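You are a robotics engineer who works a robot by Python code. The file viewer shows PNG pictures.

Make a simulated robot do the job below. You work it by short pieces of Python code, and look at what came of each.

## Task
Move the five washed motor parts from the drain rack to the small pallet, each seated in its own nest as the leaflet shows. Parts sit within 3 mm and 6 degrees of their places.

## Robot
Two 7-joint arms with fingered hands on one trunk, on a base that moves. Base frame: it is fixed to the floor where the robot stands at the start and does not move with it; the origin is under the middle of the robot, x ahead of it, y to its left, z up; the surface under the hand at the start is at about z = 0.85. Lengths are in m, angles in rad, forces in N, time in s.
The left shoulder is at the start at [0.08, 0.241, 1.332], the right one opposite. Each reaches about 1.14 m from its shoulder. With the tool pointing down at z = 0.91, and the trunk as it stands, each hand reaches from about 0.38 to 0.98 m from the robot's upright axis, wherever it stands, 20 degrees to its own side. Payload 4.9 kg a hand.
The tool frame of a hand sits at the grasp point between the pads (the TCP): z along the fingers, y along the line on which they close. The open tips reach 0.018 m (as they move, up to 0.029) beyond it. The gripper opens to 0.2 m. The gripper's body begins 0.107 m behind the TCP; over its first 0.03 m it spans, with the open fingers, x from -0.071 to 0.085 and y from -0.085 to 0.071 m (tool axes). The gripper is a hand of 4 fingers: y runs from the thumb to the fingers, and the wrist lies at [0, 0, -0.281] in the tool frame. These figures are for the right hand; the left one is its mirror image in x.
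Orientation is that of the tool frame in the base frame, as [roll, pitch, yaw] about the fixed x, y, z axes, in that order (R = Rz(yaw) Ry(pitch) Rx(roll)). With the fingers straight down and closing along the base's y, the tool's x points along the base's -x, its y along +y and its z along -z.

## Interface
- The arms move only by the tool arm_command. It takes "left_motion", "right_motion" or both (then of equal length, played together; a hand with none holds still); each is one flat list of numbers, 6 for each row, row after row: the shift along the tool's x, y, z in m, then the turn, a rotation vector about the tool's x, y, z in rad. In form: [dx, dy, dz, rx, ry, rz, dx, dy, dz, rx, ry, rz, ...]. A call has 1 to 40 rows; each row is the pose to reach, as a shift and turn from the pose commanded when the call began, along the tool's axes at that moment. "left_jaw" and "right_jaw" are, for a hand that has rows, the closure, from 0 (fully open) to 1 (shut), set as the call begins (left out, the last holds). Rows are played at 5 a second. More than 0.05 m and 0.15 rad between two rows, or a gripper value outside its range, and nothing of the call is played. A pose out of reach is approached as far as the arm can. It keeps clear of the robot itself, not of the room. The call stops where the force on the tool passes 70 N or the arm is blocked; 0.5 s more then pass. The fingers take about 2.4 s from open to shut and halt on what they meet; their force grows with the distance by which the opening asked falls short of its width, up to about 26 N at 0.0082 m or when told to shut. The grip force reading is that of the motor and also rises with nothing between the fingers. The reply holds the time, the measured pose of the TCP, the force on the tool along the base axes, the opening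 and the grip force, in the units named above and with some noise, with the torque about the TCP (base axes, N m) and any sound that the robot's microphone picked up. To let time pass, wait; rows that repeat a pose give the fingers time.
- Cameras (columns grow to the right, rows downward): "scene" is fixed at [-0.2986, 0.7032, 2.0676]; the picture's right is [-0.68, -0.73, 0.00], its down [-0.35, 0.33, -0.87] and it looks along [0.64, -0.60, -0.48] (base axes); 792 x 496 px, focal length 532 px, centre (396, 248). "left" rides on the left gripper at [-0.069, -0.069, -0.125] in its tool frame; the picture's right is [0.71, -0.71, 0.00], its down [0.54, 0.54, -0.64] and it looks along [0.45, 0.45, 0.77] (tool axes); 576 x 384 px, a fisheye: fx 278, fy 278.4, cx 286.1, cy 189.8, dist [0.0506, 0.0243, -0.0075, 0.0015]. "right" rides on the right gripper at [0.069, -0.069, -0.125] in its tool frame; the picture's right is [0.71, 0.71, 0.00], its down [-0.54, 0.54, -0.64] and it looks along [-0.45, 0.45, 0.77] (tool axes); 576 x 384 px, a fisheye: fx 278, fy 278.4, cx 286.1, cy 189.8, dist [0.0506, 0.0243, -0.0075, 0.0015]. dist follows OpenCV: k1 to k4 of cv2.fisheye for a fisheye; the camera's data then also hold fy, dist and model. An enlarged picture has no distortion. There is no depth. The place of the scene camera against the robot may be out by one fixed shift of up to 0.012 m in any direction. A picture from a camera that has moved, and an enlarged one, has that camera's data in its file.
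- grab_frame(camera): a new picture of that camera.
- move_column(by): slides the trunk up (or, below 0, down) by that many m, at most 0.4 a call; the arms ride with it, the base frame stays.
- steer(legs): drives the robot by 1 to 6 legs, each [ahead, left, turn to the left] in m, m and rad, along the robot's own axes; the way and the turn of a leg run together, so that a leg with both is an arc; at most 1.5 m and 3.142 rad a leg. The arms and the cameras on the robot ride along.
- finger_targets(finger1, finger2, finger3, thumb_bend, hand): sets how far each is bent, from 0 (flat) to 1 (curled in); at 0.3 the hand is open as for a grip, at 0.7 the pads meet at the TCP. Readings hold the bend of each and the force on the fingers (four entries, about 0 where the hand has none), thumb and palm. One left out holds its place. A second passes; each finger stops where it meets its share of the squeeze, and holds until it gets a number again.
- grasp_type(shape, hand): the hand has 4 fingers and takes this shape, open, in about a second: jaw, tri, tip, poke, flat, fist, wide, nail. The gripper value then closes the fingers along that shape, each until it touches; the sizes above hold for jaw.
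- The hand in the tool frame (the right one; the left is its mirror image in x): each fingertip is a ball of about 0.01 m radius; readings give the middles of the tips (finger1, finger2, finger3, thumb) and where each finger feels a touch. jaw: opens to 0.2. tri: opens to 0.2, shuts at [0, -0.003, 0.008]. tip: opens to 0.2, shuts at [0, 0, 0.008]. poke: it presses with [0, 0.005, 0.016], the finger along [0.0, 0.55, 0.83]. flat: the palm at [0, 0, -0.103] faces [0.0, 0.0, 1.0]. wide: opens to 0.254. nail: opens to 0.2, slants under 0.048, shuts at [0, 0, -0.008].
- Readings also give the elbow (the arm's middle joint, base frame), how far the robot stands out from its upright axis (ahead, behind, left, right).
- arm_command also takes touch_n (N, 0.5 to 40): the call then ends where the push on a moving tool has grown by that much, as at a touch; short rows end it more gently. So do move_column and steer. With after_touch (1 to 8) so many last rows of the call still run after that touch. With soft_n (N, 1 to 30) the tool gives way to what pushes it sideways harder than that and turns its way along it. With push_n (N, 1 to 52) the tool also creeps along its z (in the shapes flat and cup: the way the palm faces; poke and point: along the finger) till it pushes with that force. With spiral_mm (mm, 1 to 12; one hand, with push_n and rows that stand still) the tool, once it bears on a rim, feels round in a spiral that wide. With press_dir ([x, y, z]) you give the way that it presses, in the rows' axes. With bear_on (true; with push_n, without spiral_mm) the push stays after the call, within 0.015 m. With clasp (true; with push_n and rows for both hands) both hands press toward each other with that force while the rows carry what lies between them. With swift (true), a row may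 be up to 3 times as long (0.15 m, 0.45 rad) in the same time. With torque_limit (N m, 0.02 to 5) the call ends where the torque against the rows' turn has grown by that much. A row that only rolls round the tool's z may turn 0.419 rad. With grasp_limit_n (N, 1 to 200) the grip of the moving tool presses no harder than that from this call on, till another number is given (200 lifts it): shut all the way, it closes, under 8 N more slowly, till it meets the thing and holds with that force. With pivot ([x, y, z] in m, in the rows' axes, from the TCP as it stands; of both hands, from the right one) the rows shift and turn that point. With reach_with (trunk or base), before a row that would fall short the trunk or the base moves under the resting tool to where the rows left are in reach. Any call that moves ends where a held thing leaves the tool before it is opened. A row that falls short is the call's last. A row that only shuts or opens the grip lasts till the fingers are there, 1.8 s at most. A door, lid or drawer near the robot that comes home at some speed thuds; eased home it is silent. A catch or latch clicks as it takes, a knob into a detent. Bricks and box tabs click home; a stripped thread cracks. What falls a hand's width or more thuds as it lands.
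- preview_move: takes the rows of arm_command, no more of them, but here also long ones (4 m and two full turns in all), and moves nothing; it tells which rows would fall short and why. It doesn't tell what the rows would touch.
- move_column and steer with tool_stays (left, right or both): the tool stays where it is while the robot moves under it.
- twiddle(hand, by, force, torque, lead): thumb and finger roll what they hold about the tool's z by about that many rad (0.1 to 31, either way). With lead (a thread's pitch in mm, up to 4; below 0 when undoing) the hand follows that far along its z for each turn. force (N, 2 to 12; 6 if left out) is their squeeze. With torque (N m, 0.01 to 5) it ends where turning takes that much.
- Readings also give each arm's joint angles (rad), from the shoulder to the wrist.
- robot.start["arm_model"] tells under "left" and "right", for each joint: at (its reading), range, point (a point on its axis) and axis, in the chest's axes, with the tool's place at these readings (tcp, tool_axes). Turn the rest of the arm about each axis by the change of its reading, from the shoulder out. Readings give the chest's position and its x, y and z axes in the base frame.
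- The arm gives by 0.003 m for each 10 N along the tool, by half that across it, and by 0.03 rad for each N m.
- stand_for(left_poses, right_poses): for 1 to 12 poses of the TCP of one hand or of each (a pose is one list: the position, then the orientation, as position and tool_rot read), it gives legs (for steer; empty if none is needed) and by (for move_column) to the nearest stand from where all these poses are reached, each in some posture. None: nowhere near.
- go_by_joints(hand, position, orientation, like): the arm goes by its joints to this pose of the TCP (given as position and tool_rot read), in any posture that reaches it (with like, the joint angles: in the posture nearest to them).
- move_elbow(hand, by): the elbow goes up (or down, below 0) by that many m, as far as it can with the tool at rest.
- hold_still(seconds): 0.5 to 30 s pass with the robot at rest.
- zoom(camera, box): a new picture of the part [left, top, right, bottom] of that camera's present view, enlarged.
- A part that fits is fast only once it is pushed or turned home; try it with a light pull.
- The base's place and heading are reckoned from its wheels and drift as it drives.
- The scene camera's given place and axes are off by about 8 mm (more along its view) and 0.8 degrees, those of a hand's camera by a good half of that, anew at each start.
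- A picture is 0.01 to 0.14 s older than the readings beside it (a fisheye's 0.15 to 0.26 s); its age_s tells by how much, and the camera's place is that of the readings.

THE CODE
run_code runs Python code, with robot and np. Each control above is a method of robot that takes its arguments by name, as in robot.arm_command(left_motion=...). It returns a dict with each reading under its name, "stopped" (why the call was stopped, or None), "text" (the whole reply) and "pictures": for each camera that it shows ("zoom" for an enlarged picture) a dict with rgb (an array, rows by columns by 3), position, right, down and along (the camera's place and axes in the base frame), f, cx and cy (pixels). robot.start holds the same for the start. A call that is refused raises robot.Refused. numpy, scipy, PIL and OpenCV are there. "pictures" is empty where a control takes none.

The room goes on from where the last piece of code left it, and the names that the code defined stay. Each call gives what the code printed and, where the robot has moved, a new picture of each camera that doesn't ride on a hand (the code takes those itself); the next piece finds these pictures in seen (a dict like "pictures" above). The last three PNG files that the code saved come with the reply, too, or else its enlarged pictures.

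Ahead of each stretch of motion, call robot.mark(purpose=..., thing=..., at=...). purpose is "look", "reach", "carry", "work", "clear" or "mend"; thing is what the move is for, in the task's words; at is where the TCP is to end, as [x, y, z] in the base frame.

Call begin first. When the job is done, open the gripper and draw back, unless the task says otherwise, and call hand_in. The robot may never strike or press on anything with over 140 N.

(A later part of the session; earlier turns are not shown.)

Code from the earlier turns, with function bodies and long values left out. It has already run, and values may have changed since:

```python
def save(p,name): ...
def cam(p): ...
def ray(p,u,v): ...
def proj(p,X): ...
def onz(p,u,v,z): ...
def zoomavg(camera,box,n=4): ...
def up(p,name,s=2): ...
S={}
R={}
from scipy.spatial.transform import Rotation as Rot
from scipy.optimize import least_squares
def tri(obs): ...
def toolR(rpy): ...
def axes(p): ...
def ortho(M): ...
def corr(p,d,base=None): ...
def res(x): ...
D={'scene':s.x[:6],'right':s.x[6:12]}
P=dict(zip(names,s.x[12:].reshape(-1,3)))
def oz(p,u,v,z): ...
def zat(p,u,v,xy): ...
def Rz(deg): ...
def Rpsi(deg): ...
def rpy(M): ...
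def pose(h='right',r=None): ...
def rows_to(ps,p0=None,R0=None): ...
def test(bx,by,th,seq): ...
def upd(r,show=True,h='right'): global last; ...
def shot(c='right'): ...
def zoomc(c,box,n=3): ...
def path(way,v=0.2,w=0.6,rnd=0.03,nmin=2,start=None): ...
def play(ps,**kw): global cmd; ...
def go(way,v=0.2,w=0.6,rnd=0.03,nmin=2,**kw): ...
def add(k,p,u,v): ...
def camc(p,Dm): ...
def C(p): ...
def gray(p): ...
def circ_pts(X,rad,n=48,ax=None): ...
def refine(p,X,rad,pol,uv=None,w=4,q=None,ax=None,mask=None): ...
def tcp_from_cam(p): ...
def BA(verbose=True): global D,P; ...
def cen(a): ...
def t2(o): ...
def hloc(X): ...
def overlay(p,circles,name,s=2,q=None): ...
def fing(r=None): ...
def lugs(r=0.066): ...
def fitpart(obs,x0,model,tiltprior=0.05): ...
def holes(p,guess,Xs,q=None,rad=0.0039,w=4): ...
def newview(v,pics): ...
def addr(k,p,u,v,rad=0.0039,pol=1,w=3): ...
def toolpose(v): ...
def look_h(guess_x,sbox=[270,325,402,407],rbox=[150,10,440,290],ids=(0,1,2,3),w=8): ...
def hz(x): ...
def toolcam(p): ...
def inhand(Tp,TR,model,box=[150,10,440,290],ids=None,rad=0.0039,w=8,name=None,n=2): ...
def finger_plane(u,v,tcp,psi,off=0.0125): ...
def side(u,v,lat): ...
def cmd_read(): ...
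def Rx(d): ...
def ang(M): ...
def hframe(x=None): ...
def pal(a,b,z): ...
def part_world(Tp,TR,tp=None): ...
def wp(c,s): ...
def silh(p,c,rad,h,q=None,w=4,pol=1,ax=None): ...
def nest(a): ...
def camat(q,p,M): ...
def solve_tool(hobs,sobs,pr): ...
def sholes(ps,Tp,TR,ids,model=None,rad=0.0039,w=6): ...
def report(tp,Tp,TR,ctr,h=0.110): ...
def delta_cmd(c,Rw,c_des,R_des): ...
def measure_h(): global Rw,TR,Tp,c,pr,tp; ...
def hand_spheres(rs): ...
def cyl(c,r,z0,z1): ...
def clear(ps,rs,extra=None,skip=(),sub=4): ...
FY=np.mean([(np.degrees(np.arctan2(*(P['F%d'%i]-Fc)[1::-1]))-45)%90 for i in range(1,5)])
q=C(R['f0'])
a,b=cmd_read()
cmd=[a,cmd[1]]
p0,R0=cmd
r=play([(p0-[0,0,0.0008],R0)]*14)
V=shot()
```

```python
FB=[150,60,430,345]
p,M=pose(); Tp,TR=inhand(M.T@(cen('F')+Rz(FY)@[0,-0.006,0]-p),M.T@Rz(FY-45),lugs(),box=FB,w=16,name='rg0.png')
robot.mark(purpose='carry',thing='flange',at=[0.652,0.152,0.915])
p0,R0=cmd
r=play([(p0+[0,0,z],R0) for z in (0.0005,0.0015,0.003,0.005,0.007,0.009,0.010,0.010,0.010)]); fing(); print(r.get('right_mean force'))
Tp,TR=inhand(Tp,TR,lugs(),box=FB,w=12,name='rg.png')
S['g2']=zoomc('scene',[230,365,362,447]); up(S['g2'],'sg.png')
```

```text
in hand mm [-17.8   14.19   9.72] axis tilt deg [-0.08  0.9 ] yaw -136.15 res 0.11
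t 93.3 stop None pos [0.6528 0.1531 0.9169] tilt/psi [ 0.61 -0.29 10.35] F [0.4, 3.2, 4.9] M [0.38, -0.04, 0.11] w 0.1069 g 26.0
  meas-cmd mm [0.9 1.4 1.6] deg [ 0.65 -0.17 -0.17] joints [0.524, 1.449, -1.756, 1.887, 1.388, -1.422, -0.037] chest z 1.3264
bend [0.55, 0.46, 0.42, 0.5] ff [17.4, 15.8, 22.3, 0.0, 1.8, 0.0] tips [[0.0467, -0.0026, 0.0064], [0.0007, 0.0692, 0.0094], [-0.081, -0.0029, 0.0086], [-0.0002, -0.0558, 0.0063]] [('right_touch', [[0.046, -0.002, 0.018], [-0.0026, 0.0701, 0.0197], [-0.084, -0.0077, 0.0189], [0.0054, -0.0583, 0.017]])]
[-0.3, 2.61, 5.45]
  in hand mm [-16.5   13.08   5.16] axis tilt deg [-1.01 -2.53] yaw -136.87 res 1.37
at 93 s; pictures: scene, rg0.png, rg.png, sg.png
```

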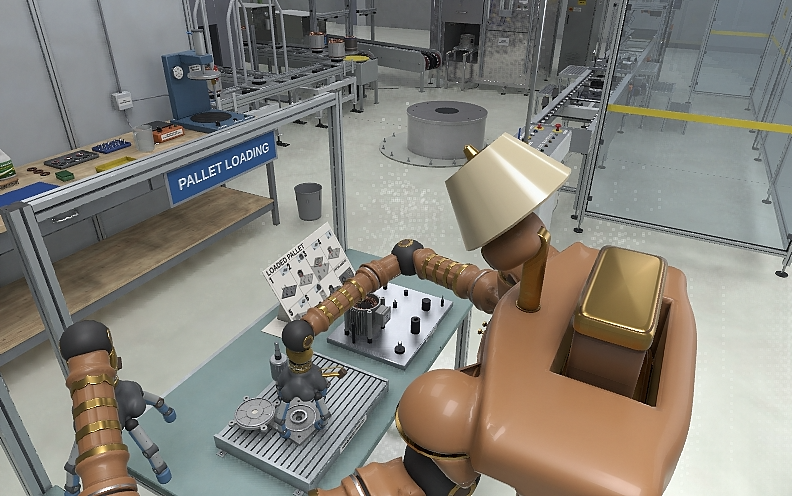

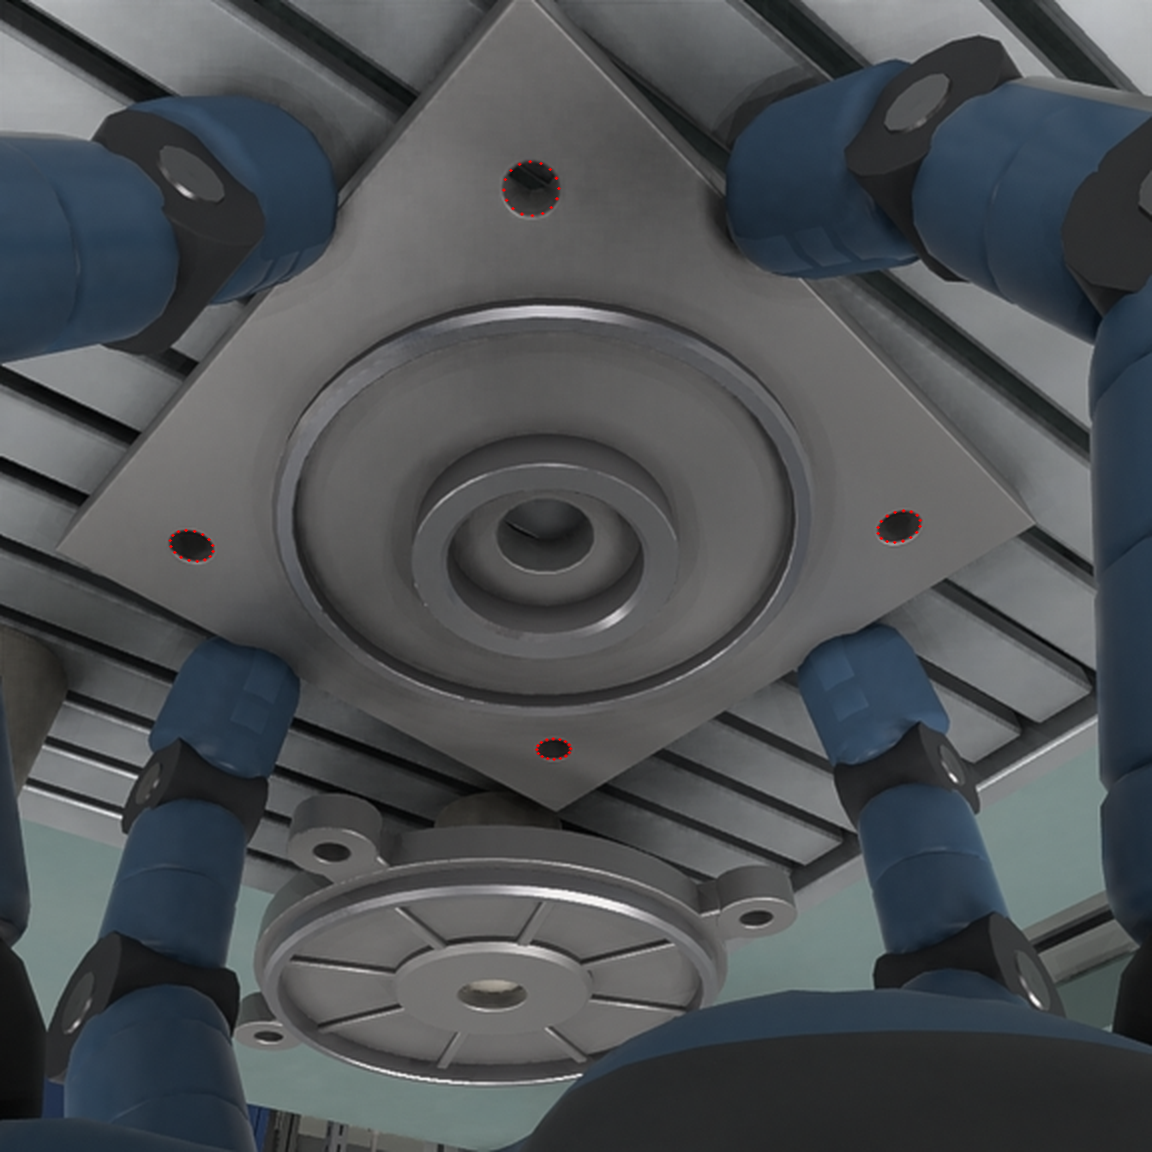

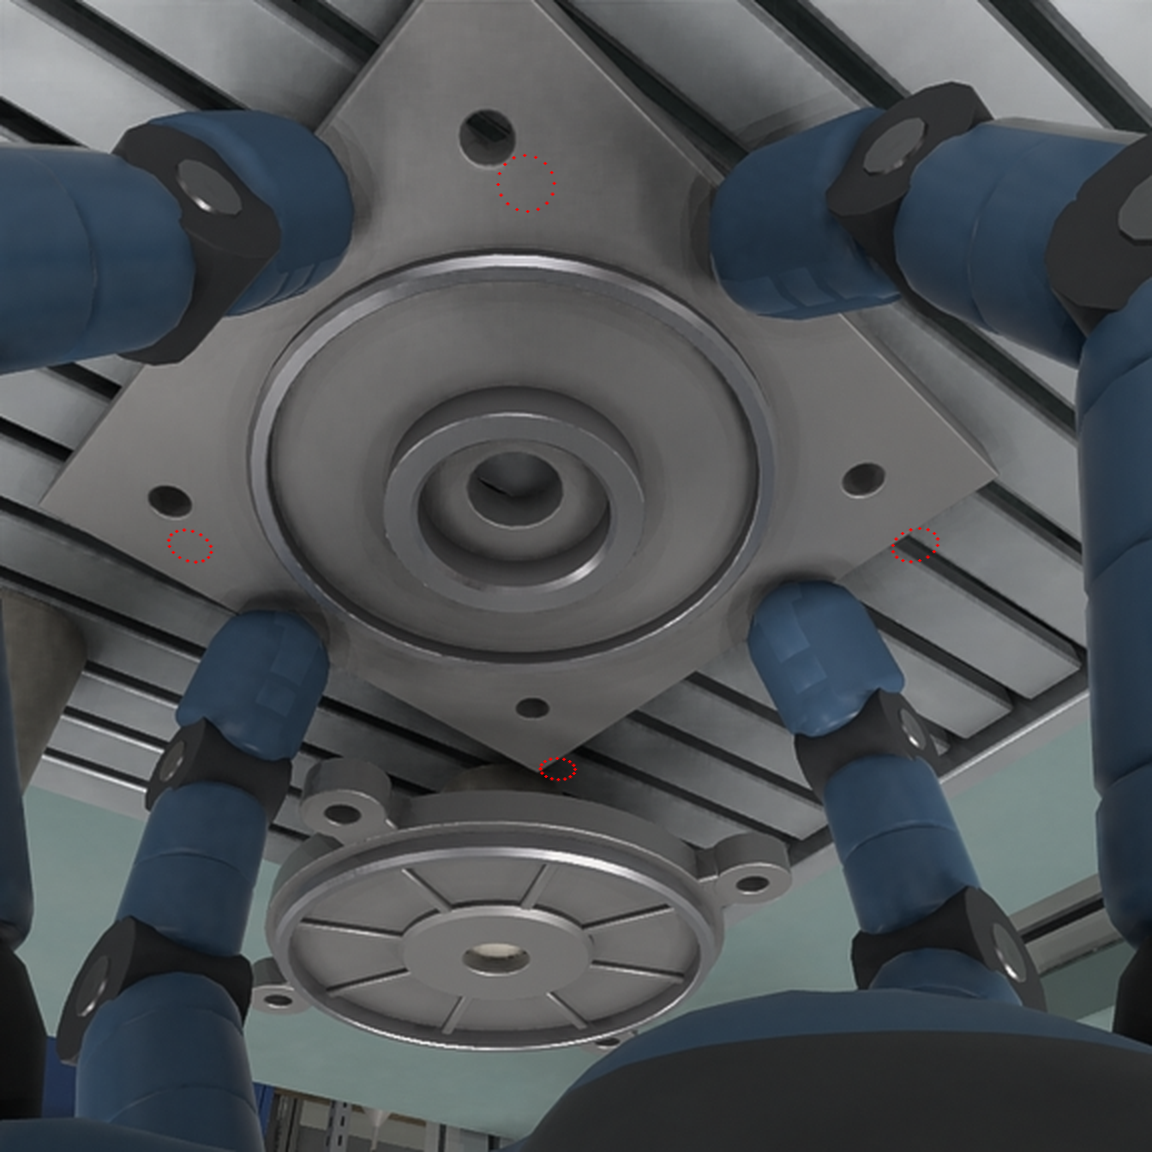

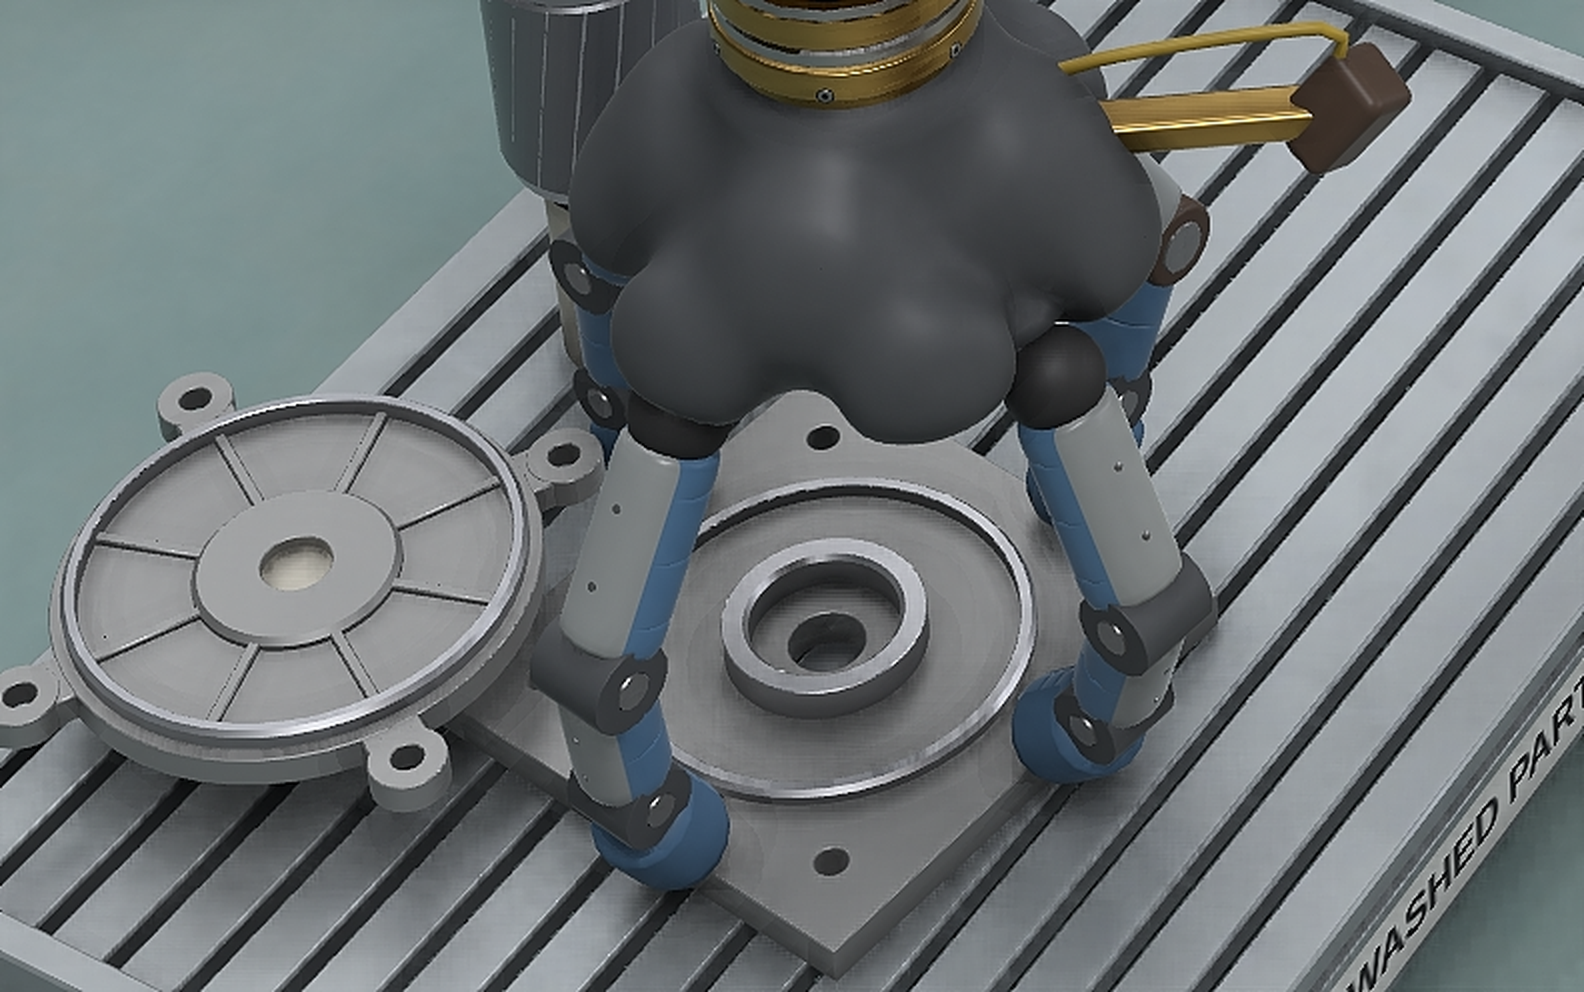

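```python
robot.mark(purpose='mend',thing='flange',at=[0.612,0.145,0.916])
p0,R0=cmd
r=go([(p0+Rz(FY)@[-0.040,-0.002,0],R0)],v=0.06); fing()
p,M=pose(); Tp,TR=inhand(np.array([-0.019,0.0065,0.0172]),M.T@Rz(FY-45),lugs(),box=FB,w=18,name='rg.png')
S['g2']=zoomc('scene',[230,365,362,460]); up(S['g2'],'sg.png')
```

```text
t 94.9 stop None pos [0.6161 0.1437 0.9175] tilt/psi [ 0.72 -0.23 10.06] F [2.4, 1.5, 4.1] M [0.43, -0.11, -0.1] w 0.1072 g 26.6
  meas-cmd mm [3.1 1.3 2.2] deg [ 0.75 -0.1  -0.45] joints [0.541, 1.436, -1.763, 1.988, 1.358, -1.438, 0.056] chest z 1.3265
bend [0.56, 0.46, 0.41, 0.5] ff [16.8, 16.2, 21.9, 0.0, 2.9, 0.0] tips [[0.0467, -0.0026, 0.0064], [-0.0007, 0.0678, 0.0104], [-0.0806, -0.0032, 0.0093], [0.0001, -0.057, 0.0065]] [('right_touch', [[0.0452, -0.0057, 0.0168], [-0.0008, 0.0693, 0.0199], [-0.0834, -0.0085, 0.019], [0.006, -0.0598, 0.0174]])]
  in hand mm [-19.27   5.98  18.1 ] axis tilt deg [-0.48  0.83] yaw -136.31 res 0.07
at 95 s; pictures: scene, rg.png, sg.png
```

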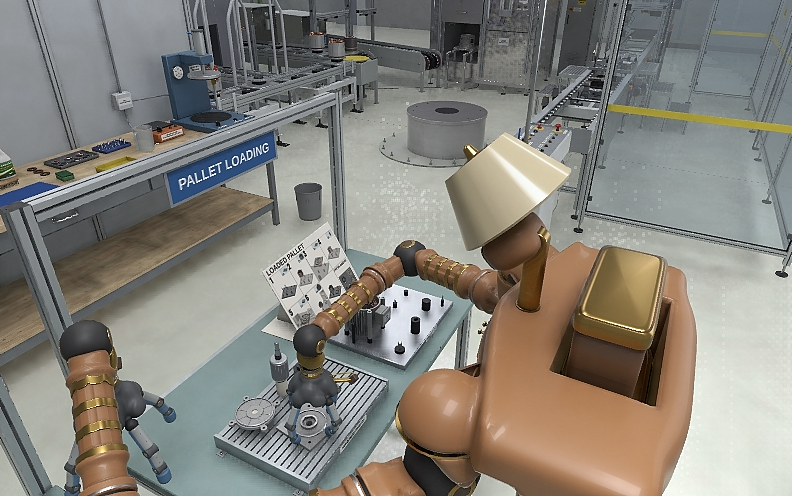

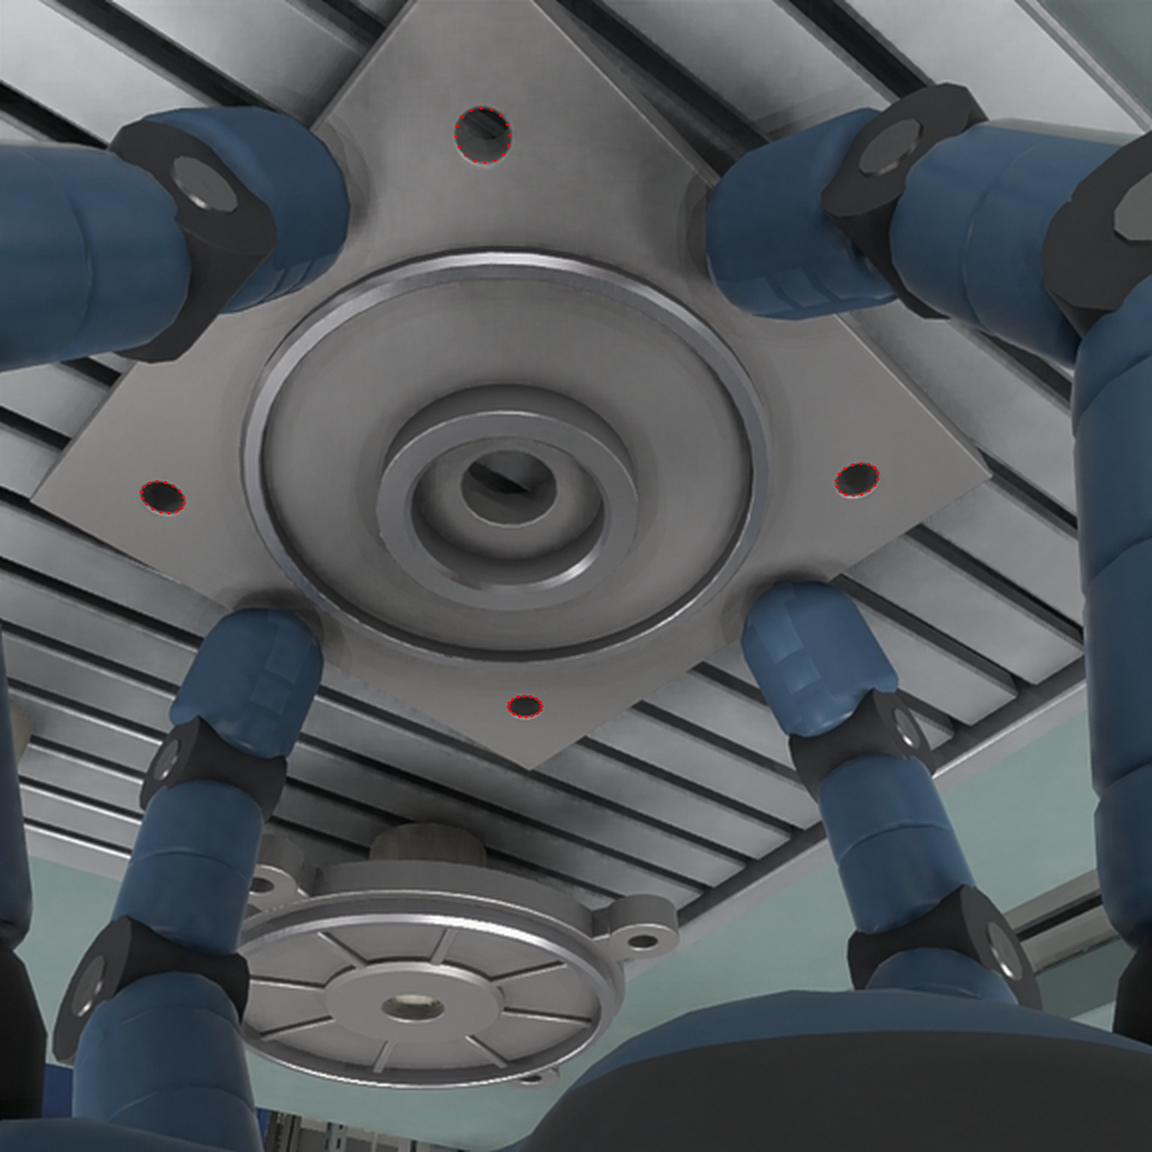

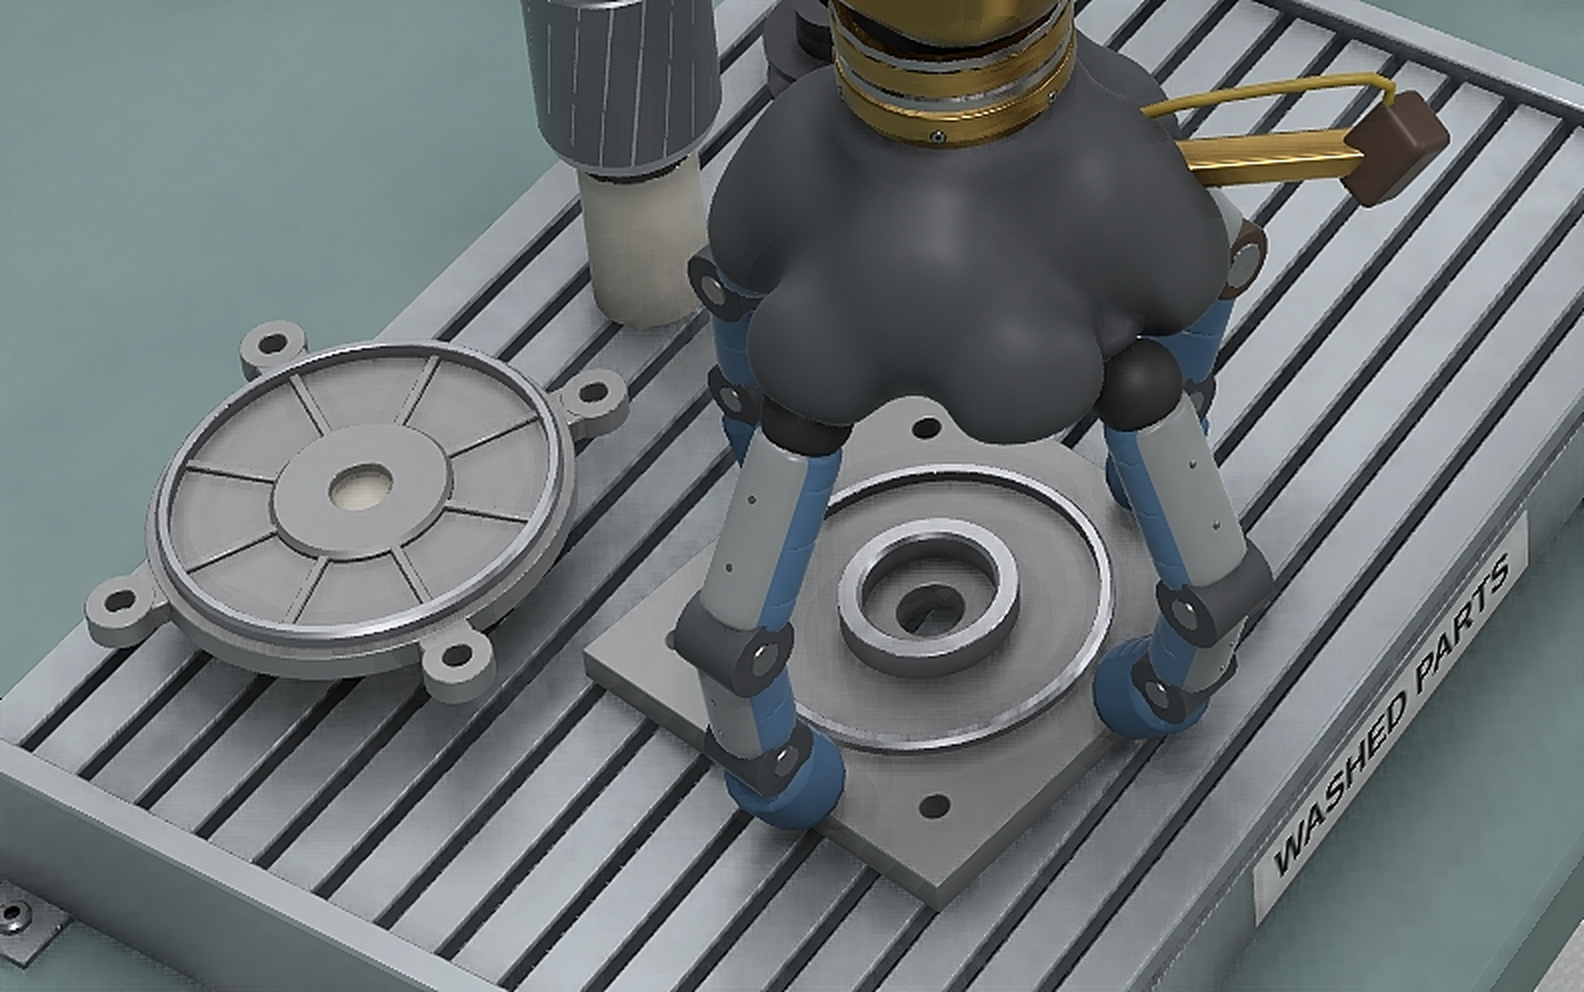

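```python
def yaw_of(Rw): return np.degrees(np.arctan2(Rw[1,0],Rw[0,0]))
p,M=pose(); pc,Mc=tcp_from_cam(zoomc('right',FB,1)); c,Rw=part_world(Tp,TR,((p+pc)/2,M)); fy=yaw_of(Rw)+45; print(c,fy)
robot.mark(purpose='mend',thing='flange',at=[float(c[0]),float(c[1]),0.908])
p0,R0=cmd; t=np.r_[c[:2],0.9225]; R1=Rpsi(fy)
r=play([(p0+[0,0,0.001],R0),(p0+[0,0,0.004],R0),(p0+[0,0,0.007],R0)]+[(np.r_[p0[:2]+(t-p0)[:2]*s,t[2]],R1) for s in (0.15,0.45,0.8,1)],right_jaw=0.25); fing()
p,M=pose(); Tp,TR=inhand(M.T@(c-p),M.T@Rw,lugs(),box=[150,40,430,325],w=14,name='rg.png')
```

```text
[0.6335 0.153  0.9002] 11.367691641646054
t 96.8 stop None pos [0.6329 0.1525 0.9233] tilt/psi [-0.15  0.17 11.26] F [0.4, 0.6, -0.3] M [0.04, 0.01, 0.01] w 0.151 g 0.0
  meas-cmd mm [-0.6 -0.5  0.8] deg [-0.18  0.14 -0.1 ] joints [0.515, 1.442, -1.744, 1.925, 1.386, -1.456, -0.009] chest z 1.3245
bend [0.4, 0.4, 0.4, 0.4] ff [0.1, 0.1, 0.0, 0.0, 0.0, 0.1] tips [[0.0857, -0.0001, 0.0076], [0.0, 0.0848, 0.0078], [-0.085, 0.0003, 0.008], [0.0001, -0.0852, 0.0076]] []
  in hand mm [ 0.41 -1.69 19.82] axis tilt deg [-5.05  3.98] yaw -135.26 res 0.88
at 97 s; pictures: scene, rg.png
```

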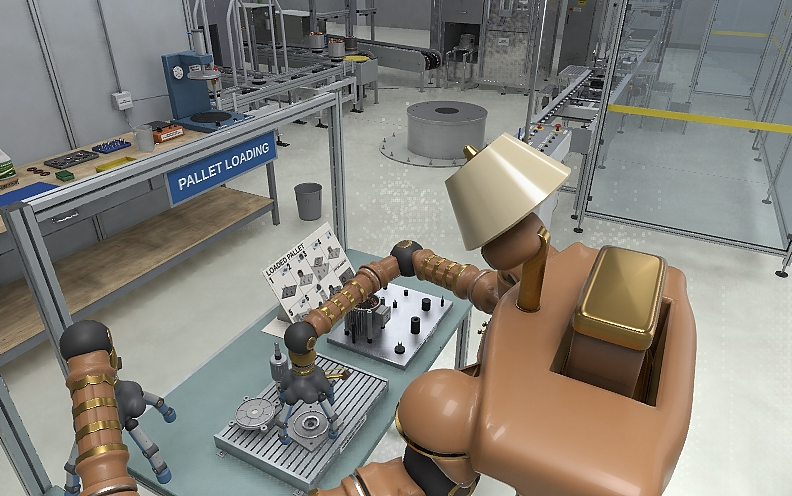

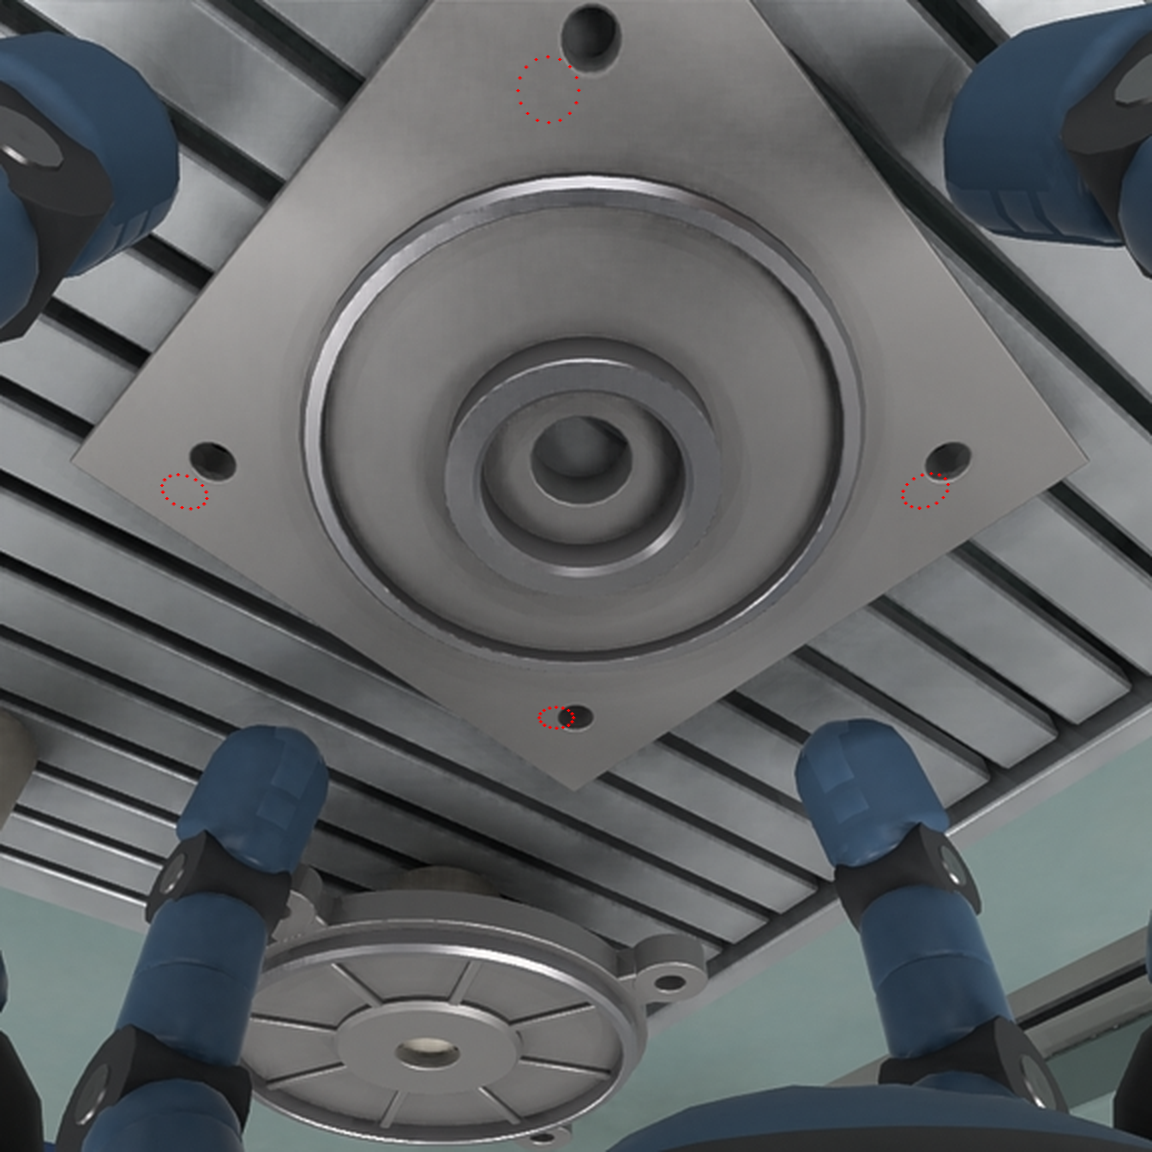

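```python
def inhand_guess(Tp,TR,model,box,uvs,**kw):
    pr=zoomc('right',box,1); q=toolcam(pr)
    f=lambda x:np.concatenate([proj(q,Tp+x[:3]+Rot.from_rotvec(x[3:]).as_matrix()@TR@model[i])[0]*2-c for i,c in uvs.items()]+[x[3:5]*20])
    s=least_squares(f,np.zeros(6),x_scale=0.001)
    return inhand(Tp+s.x[:3],Rot.from_rotvec(s.x[3:]).as_matrix()@TR,model,box=box,w=5,**kw)
FB=[150,40,430,325]
Tp,TR=inhand_guess(M.T@(c-p),M.T@Rw,lugs(),FB,{0:(213,461),1:(591,38),2:(948,461),3:(576,717)},name='rg.png')
c,Rw=part_world(Tp,TR); print(c,yaw_of(Rw)+45)
```

```text
in hand mm [ 6.4  -0.52 24.32] axis tilt deg [-0.04  0.09] yaw -134.69 res 0.03
[0.6267 0.1507 0.899 ] 10.957045629508528
at 97 s; pictures: rg.png
```

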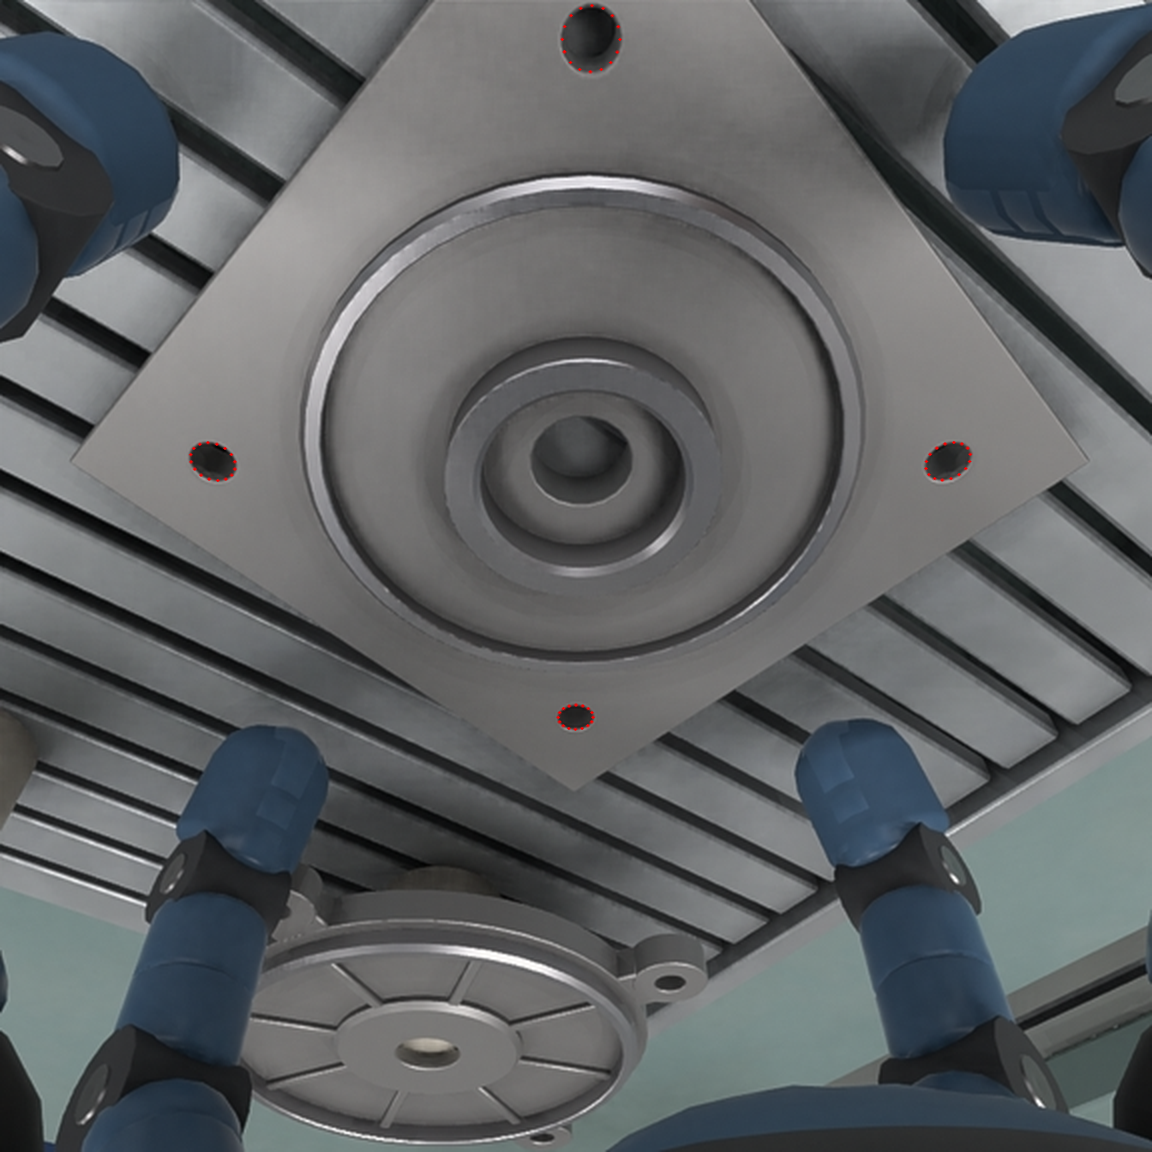

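```python
import inspect
ps=zoomc('scene',[230,365,362,460],3); up(ps,'a.png',1)
pr=shot('right'); up(pr,'b.png',2)
pp=zoomc('scene',[324,278,456,372],3); up(pp,'c.png',1)
print(Tp,TR,c,Rw)
```

```text
[ 0.0064 -0.0005  0.0243] [[-0.7033 -0.7109 -0.0007]
 [-0.7109  0.7033  0.0016]
 [-0.0006  0.0016 -1.    ]] [0.6267 0.1507 0.899 ] [[ 0.8286  0.5598  0.0029]
 [-0.5598  0.8286  0.0048]
 [ 0.0003 -0.0056  1.    ]]
at 97 s; pictures: a.png, b.png, c.png
```

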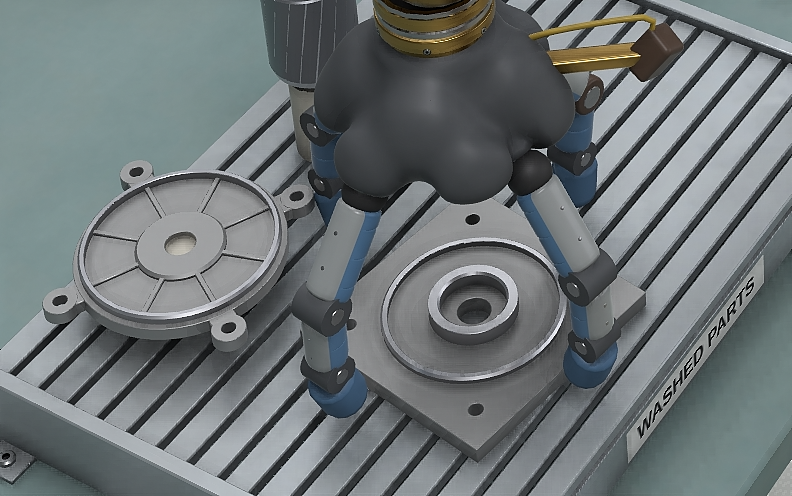

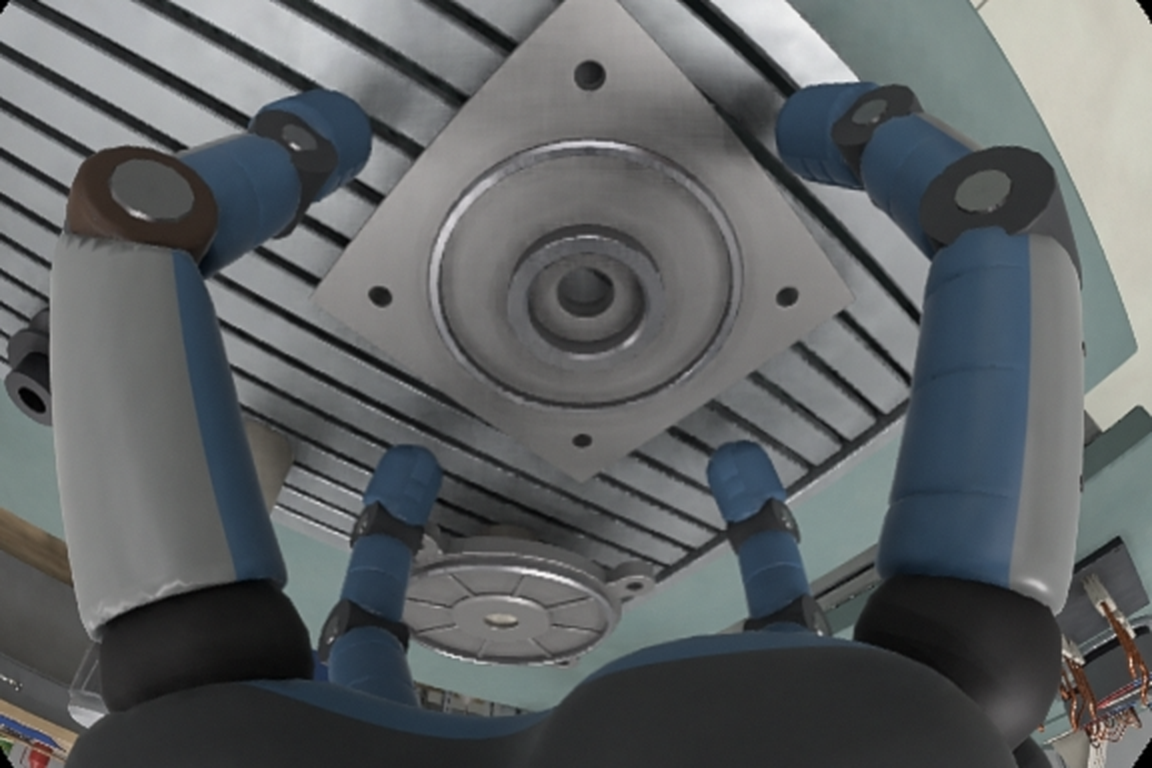

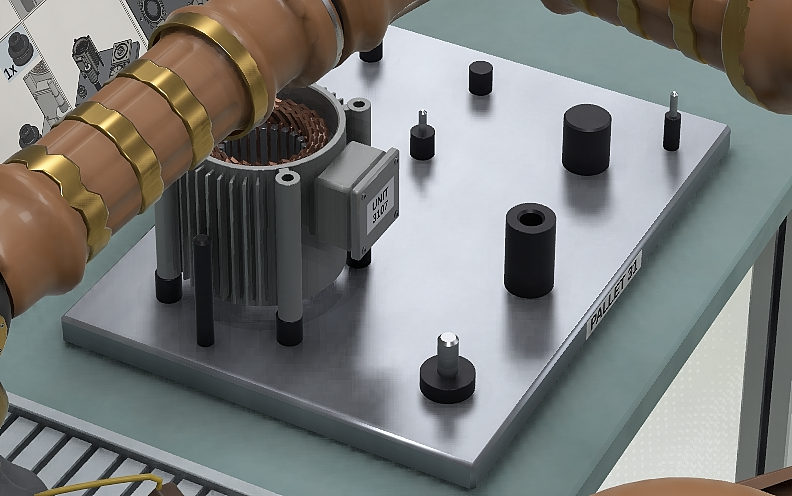

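```python
R1=Rpsi(11.0)
p0=cmd[0]+cmd[1]@np.array([0.0064,-0.0005,0])
robot.mark(purpose='reach',thing='flange',at=[float(p0[0]),float(p0[1]),0.907])
ps_=[(np.r_[cmd[0][:2]*0.4+p0[:2]*0.6,0.920],R1),(np.r_[p0[:2],0.916],R1),(np.r_[p0[:2],0.912],R1)]+[(np.r_[p0[:2],z],R1) for z in (0.9095,0.9075,0.906,0.9045,0.903,0.9015)]
r=play(ps_,touch_n=14)
print(r['stopped'],r['right_position'],r['right_wrist_force'],r['right_moment']); fing()
cr=cmd_read(); print(cr[0])
Tp2,TR2=inhand(Tp+np.array([-0.0064,0.0005,-0.016]),TR,lugs(),box=FB,name='a.png')
ps=zoomc('scene',[230,365,362,460],3); up(ps,'b.png',1)
```

```text
t 99.3 stop stopped in row 9 (right hand): the force on the tool changed by as much as was asked; the commanded pose now lies on the row's line, as far along as the tool got pos [0.6276 0.1518 0.9087] tilt/psi [ 0.32 -0.06 10.69] F [-0.2, -0.2, 2.6] M [0.01, -0.09, 0.0] w 0.1502 g 0.1
STOPPED; cmd not updated
  meas-cmd mm [ -5.9  -1.2 -13.8] deg [ 0.33  0.01 -0.68] joints [0.518, 1.422, -1.768, 1.932, 1.354, -1.435, 0.01] chest z 1.3281
stopped in row 9 (right hand): the force on the tool changed by as much as was asked; the commanded pose now lies on the row's line, as far along as the tool got [0.6276, 0.1518, 0.9087] [-0.2, -0.2, 2.6] [0.01, -0.09, 0.0]
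bend [0.4, 0.4, 0.4, 0.4] ff [0.5, 0.0, 1.7, 0.1, 0.1, 0.1] tips [[0.0844, 0.0002, 0.0082], [0.0, 0.0848, 0.0078], [-0.085, 0.0003, 0.008], [0.0001, -0.0852, 0.0076]] [('right_touch', [[0.0883, -0.0051, 0.0186], None, [-0.0885, -0.0014, 0.0181], None])]
[0.6279 0.1512 0.9079]
  in hand mm [ 1.   -0.64  9.45] axis tilt deg [-0.25  0.45] yaw -135.2 res 0.07
at 99 s; pictures: scene, a.png, b.png
```

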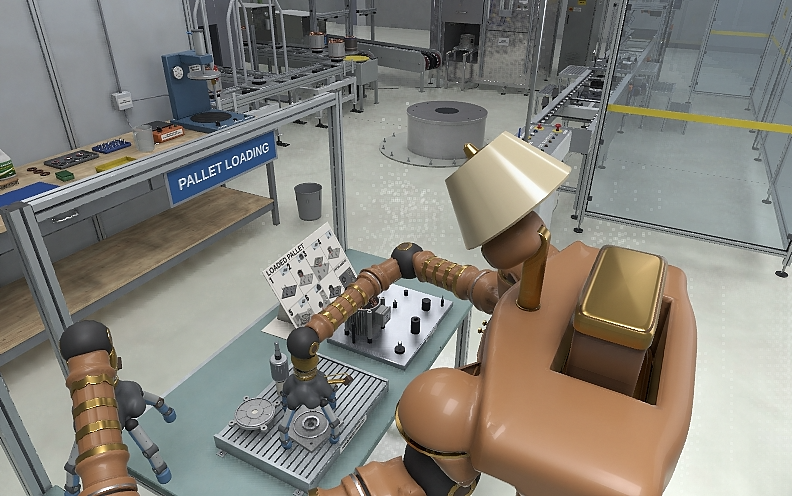

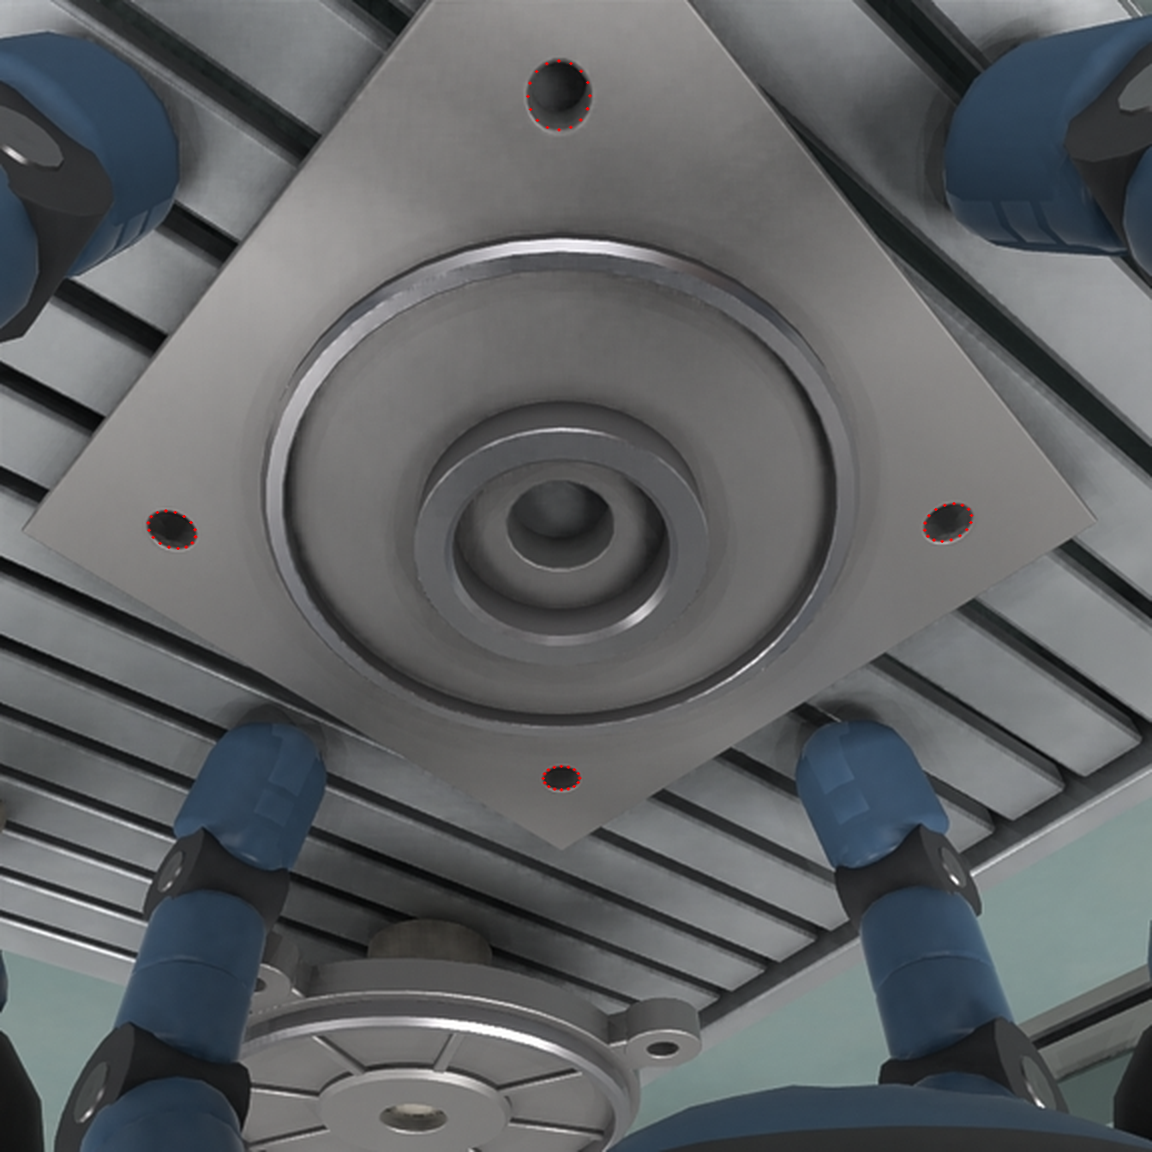

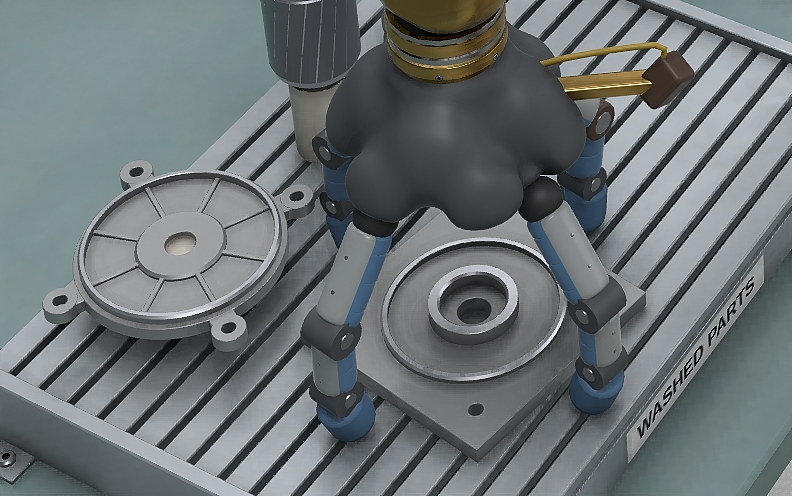

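```python
cmd=[cr[0],cmd_read()[1]]
print(np.round(Rot.from_matrix(cmd[1]@R1.T).as_rotvec(degrees=True),2))
cmd=[cr[0],R1]
Tp,TR=Tp2,TR2
robot.mark(purpose='reach',thing='flange',at=[float(cmd[0][0]),float(cmd[0][1]),0.906])
r=upd(robot.arm_command(right_motion=[0,0,0.002,0,0,0]*2))
print(r['right_wrist_force']); fing()
r=upd(robot.arm_command(right_motion=[0.]*6*9,right_jaw=1.0,push_n=14,grasp_limit_n=200))
print(r['text'][:300]); fing()
cr=cmd_read(); print(cr[0])
Tp2,TR2=inhand(Tp,TR,lugs(),box=FB,name='a.png')
ps=zoomc('scene',[230,365,362,460],3); up(ps,'b.png',1)
```

```text
[ 0.05  0.08 -0.12]
t 99.7 stop None pos [0.6275 0.1514 0.9086] tilt/psi [ 0.32 -0.06 10.69] F [0.5, 0.5, 6.6] M [0.01, -0.1, 0.0] w 0.1502 g 0.0
[0.5, 0.5, 6.6]
bend [0.4, 0.4, 0.4, 0.4] ff [2.6, 0.0, 4.0, 0.0, 0.0, 0.0] tips [[0.0854, -0.0008, 0.0082], [0.0, 0.0848, 0.0078], [-0.085, 0.0003, 0.008], [0.0001, -0.0852, 0.0076]] [('right_touch', [[0.0886, -0.0026, 0.0191], None, [-0.0891, -0.0025, 0.0189], None])]
t 103.5 stop None pos [0.6285 0.1521 0.9091] tilt/psi [ 0.32  0.06 10.81] F [-0.5, -1.0, 14.8] M [0.11, 0.07, -0.01] w 0.123 g 26.1
t: 103.5
left_position: [0.6043, 0.5978, 1.169]
left_tool_rot: [-3.139, -0.003, -2.813]
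left_wrist_force: [-0.1, 0.0, 0.0]
left_mean force: [-0.25, 0.01, -0.19]
left_moment: [0.0, 0.01, -0.02]
left_width: 0.1998
left_grip_force: 0.1
left_shape: jaw
left_bend: [0.3, 0.3, 0.3, 0.3]
left_finger forces:
bend [0.45, 0.46, 0.46, 0.45] ff [25.8, 22.6, 25.3, 0.0, 23.6, 0.0] tips [[0.0729, -0.0001, 0.0067], [0.0004, 0.0711, 0.0085], [-0.0709, 0.0002, 0.0071], [0.001, -0.0716, 0.008]] [('right_touch', [[0.0671, 0.0, 0.0091], [0.0001, 0.0643, 0.0086], [-0.0664, -0.001, 0.0096], [0.0002, -0.0663, 0.0078]])]
[0.628  0.1515 0.9031]
  in hand mm [ 0.62 -0.38  8.83] axis tilt deg [-0.1   0.59] yaw -135.19 res 0.05
at 104 s; pictures: scene, a.png, b.png
```

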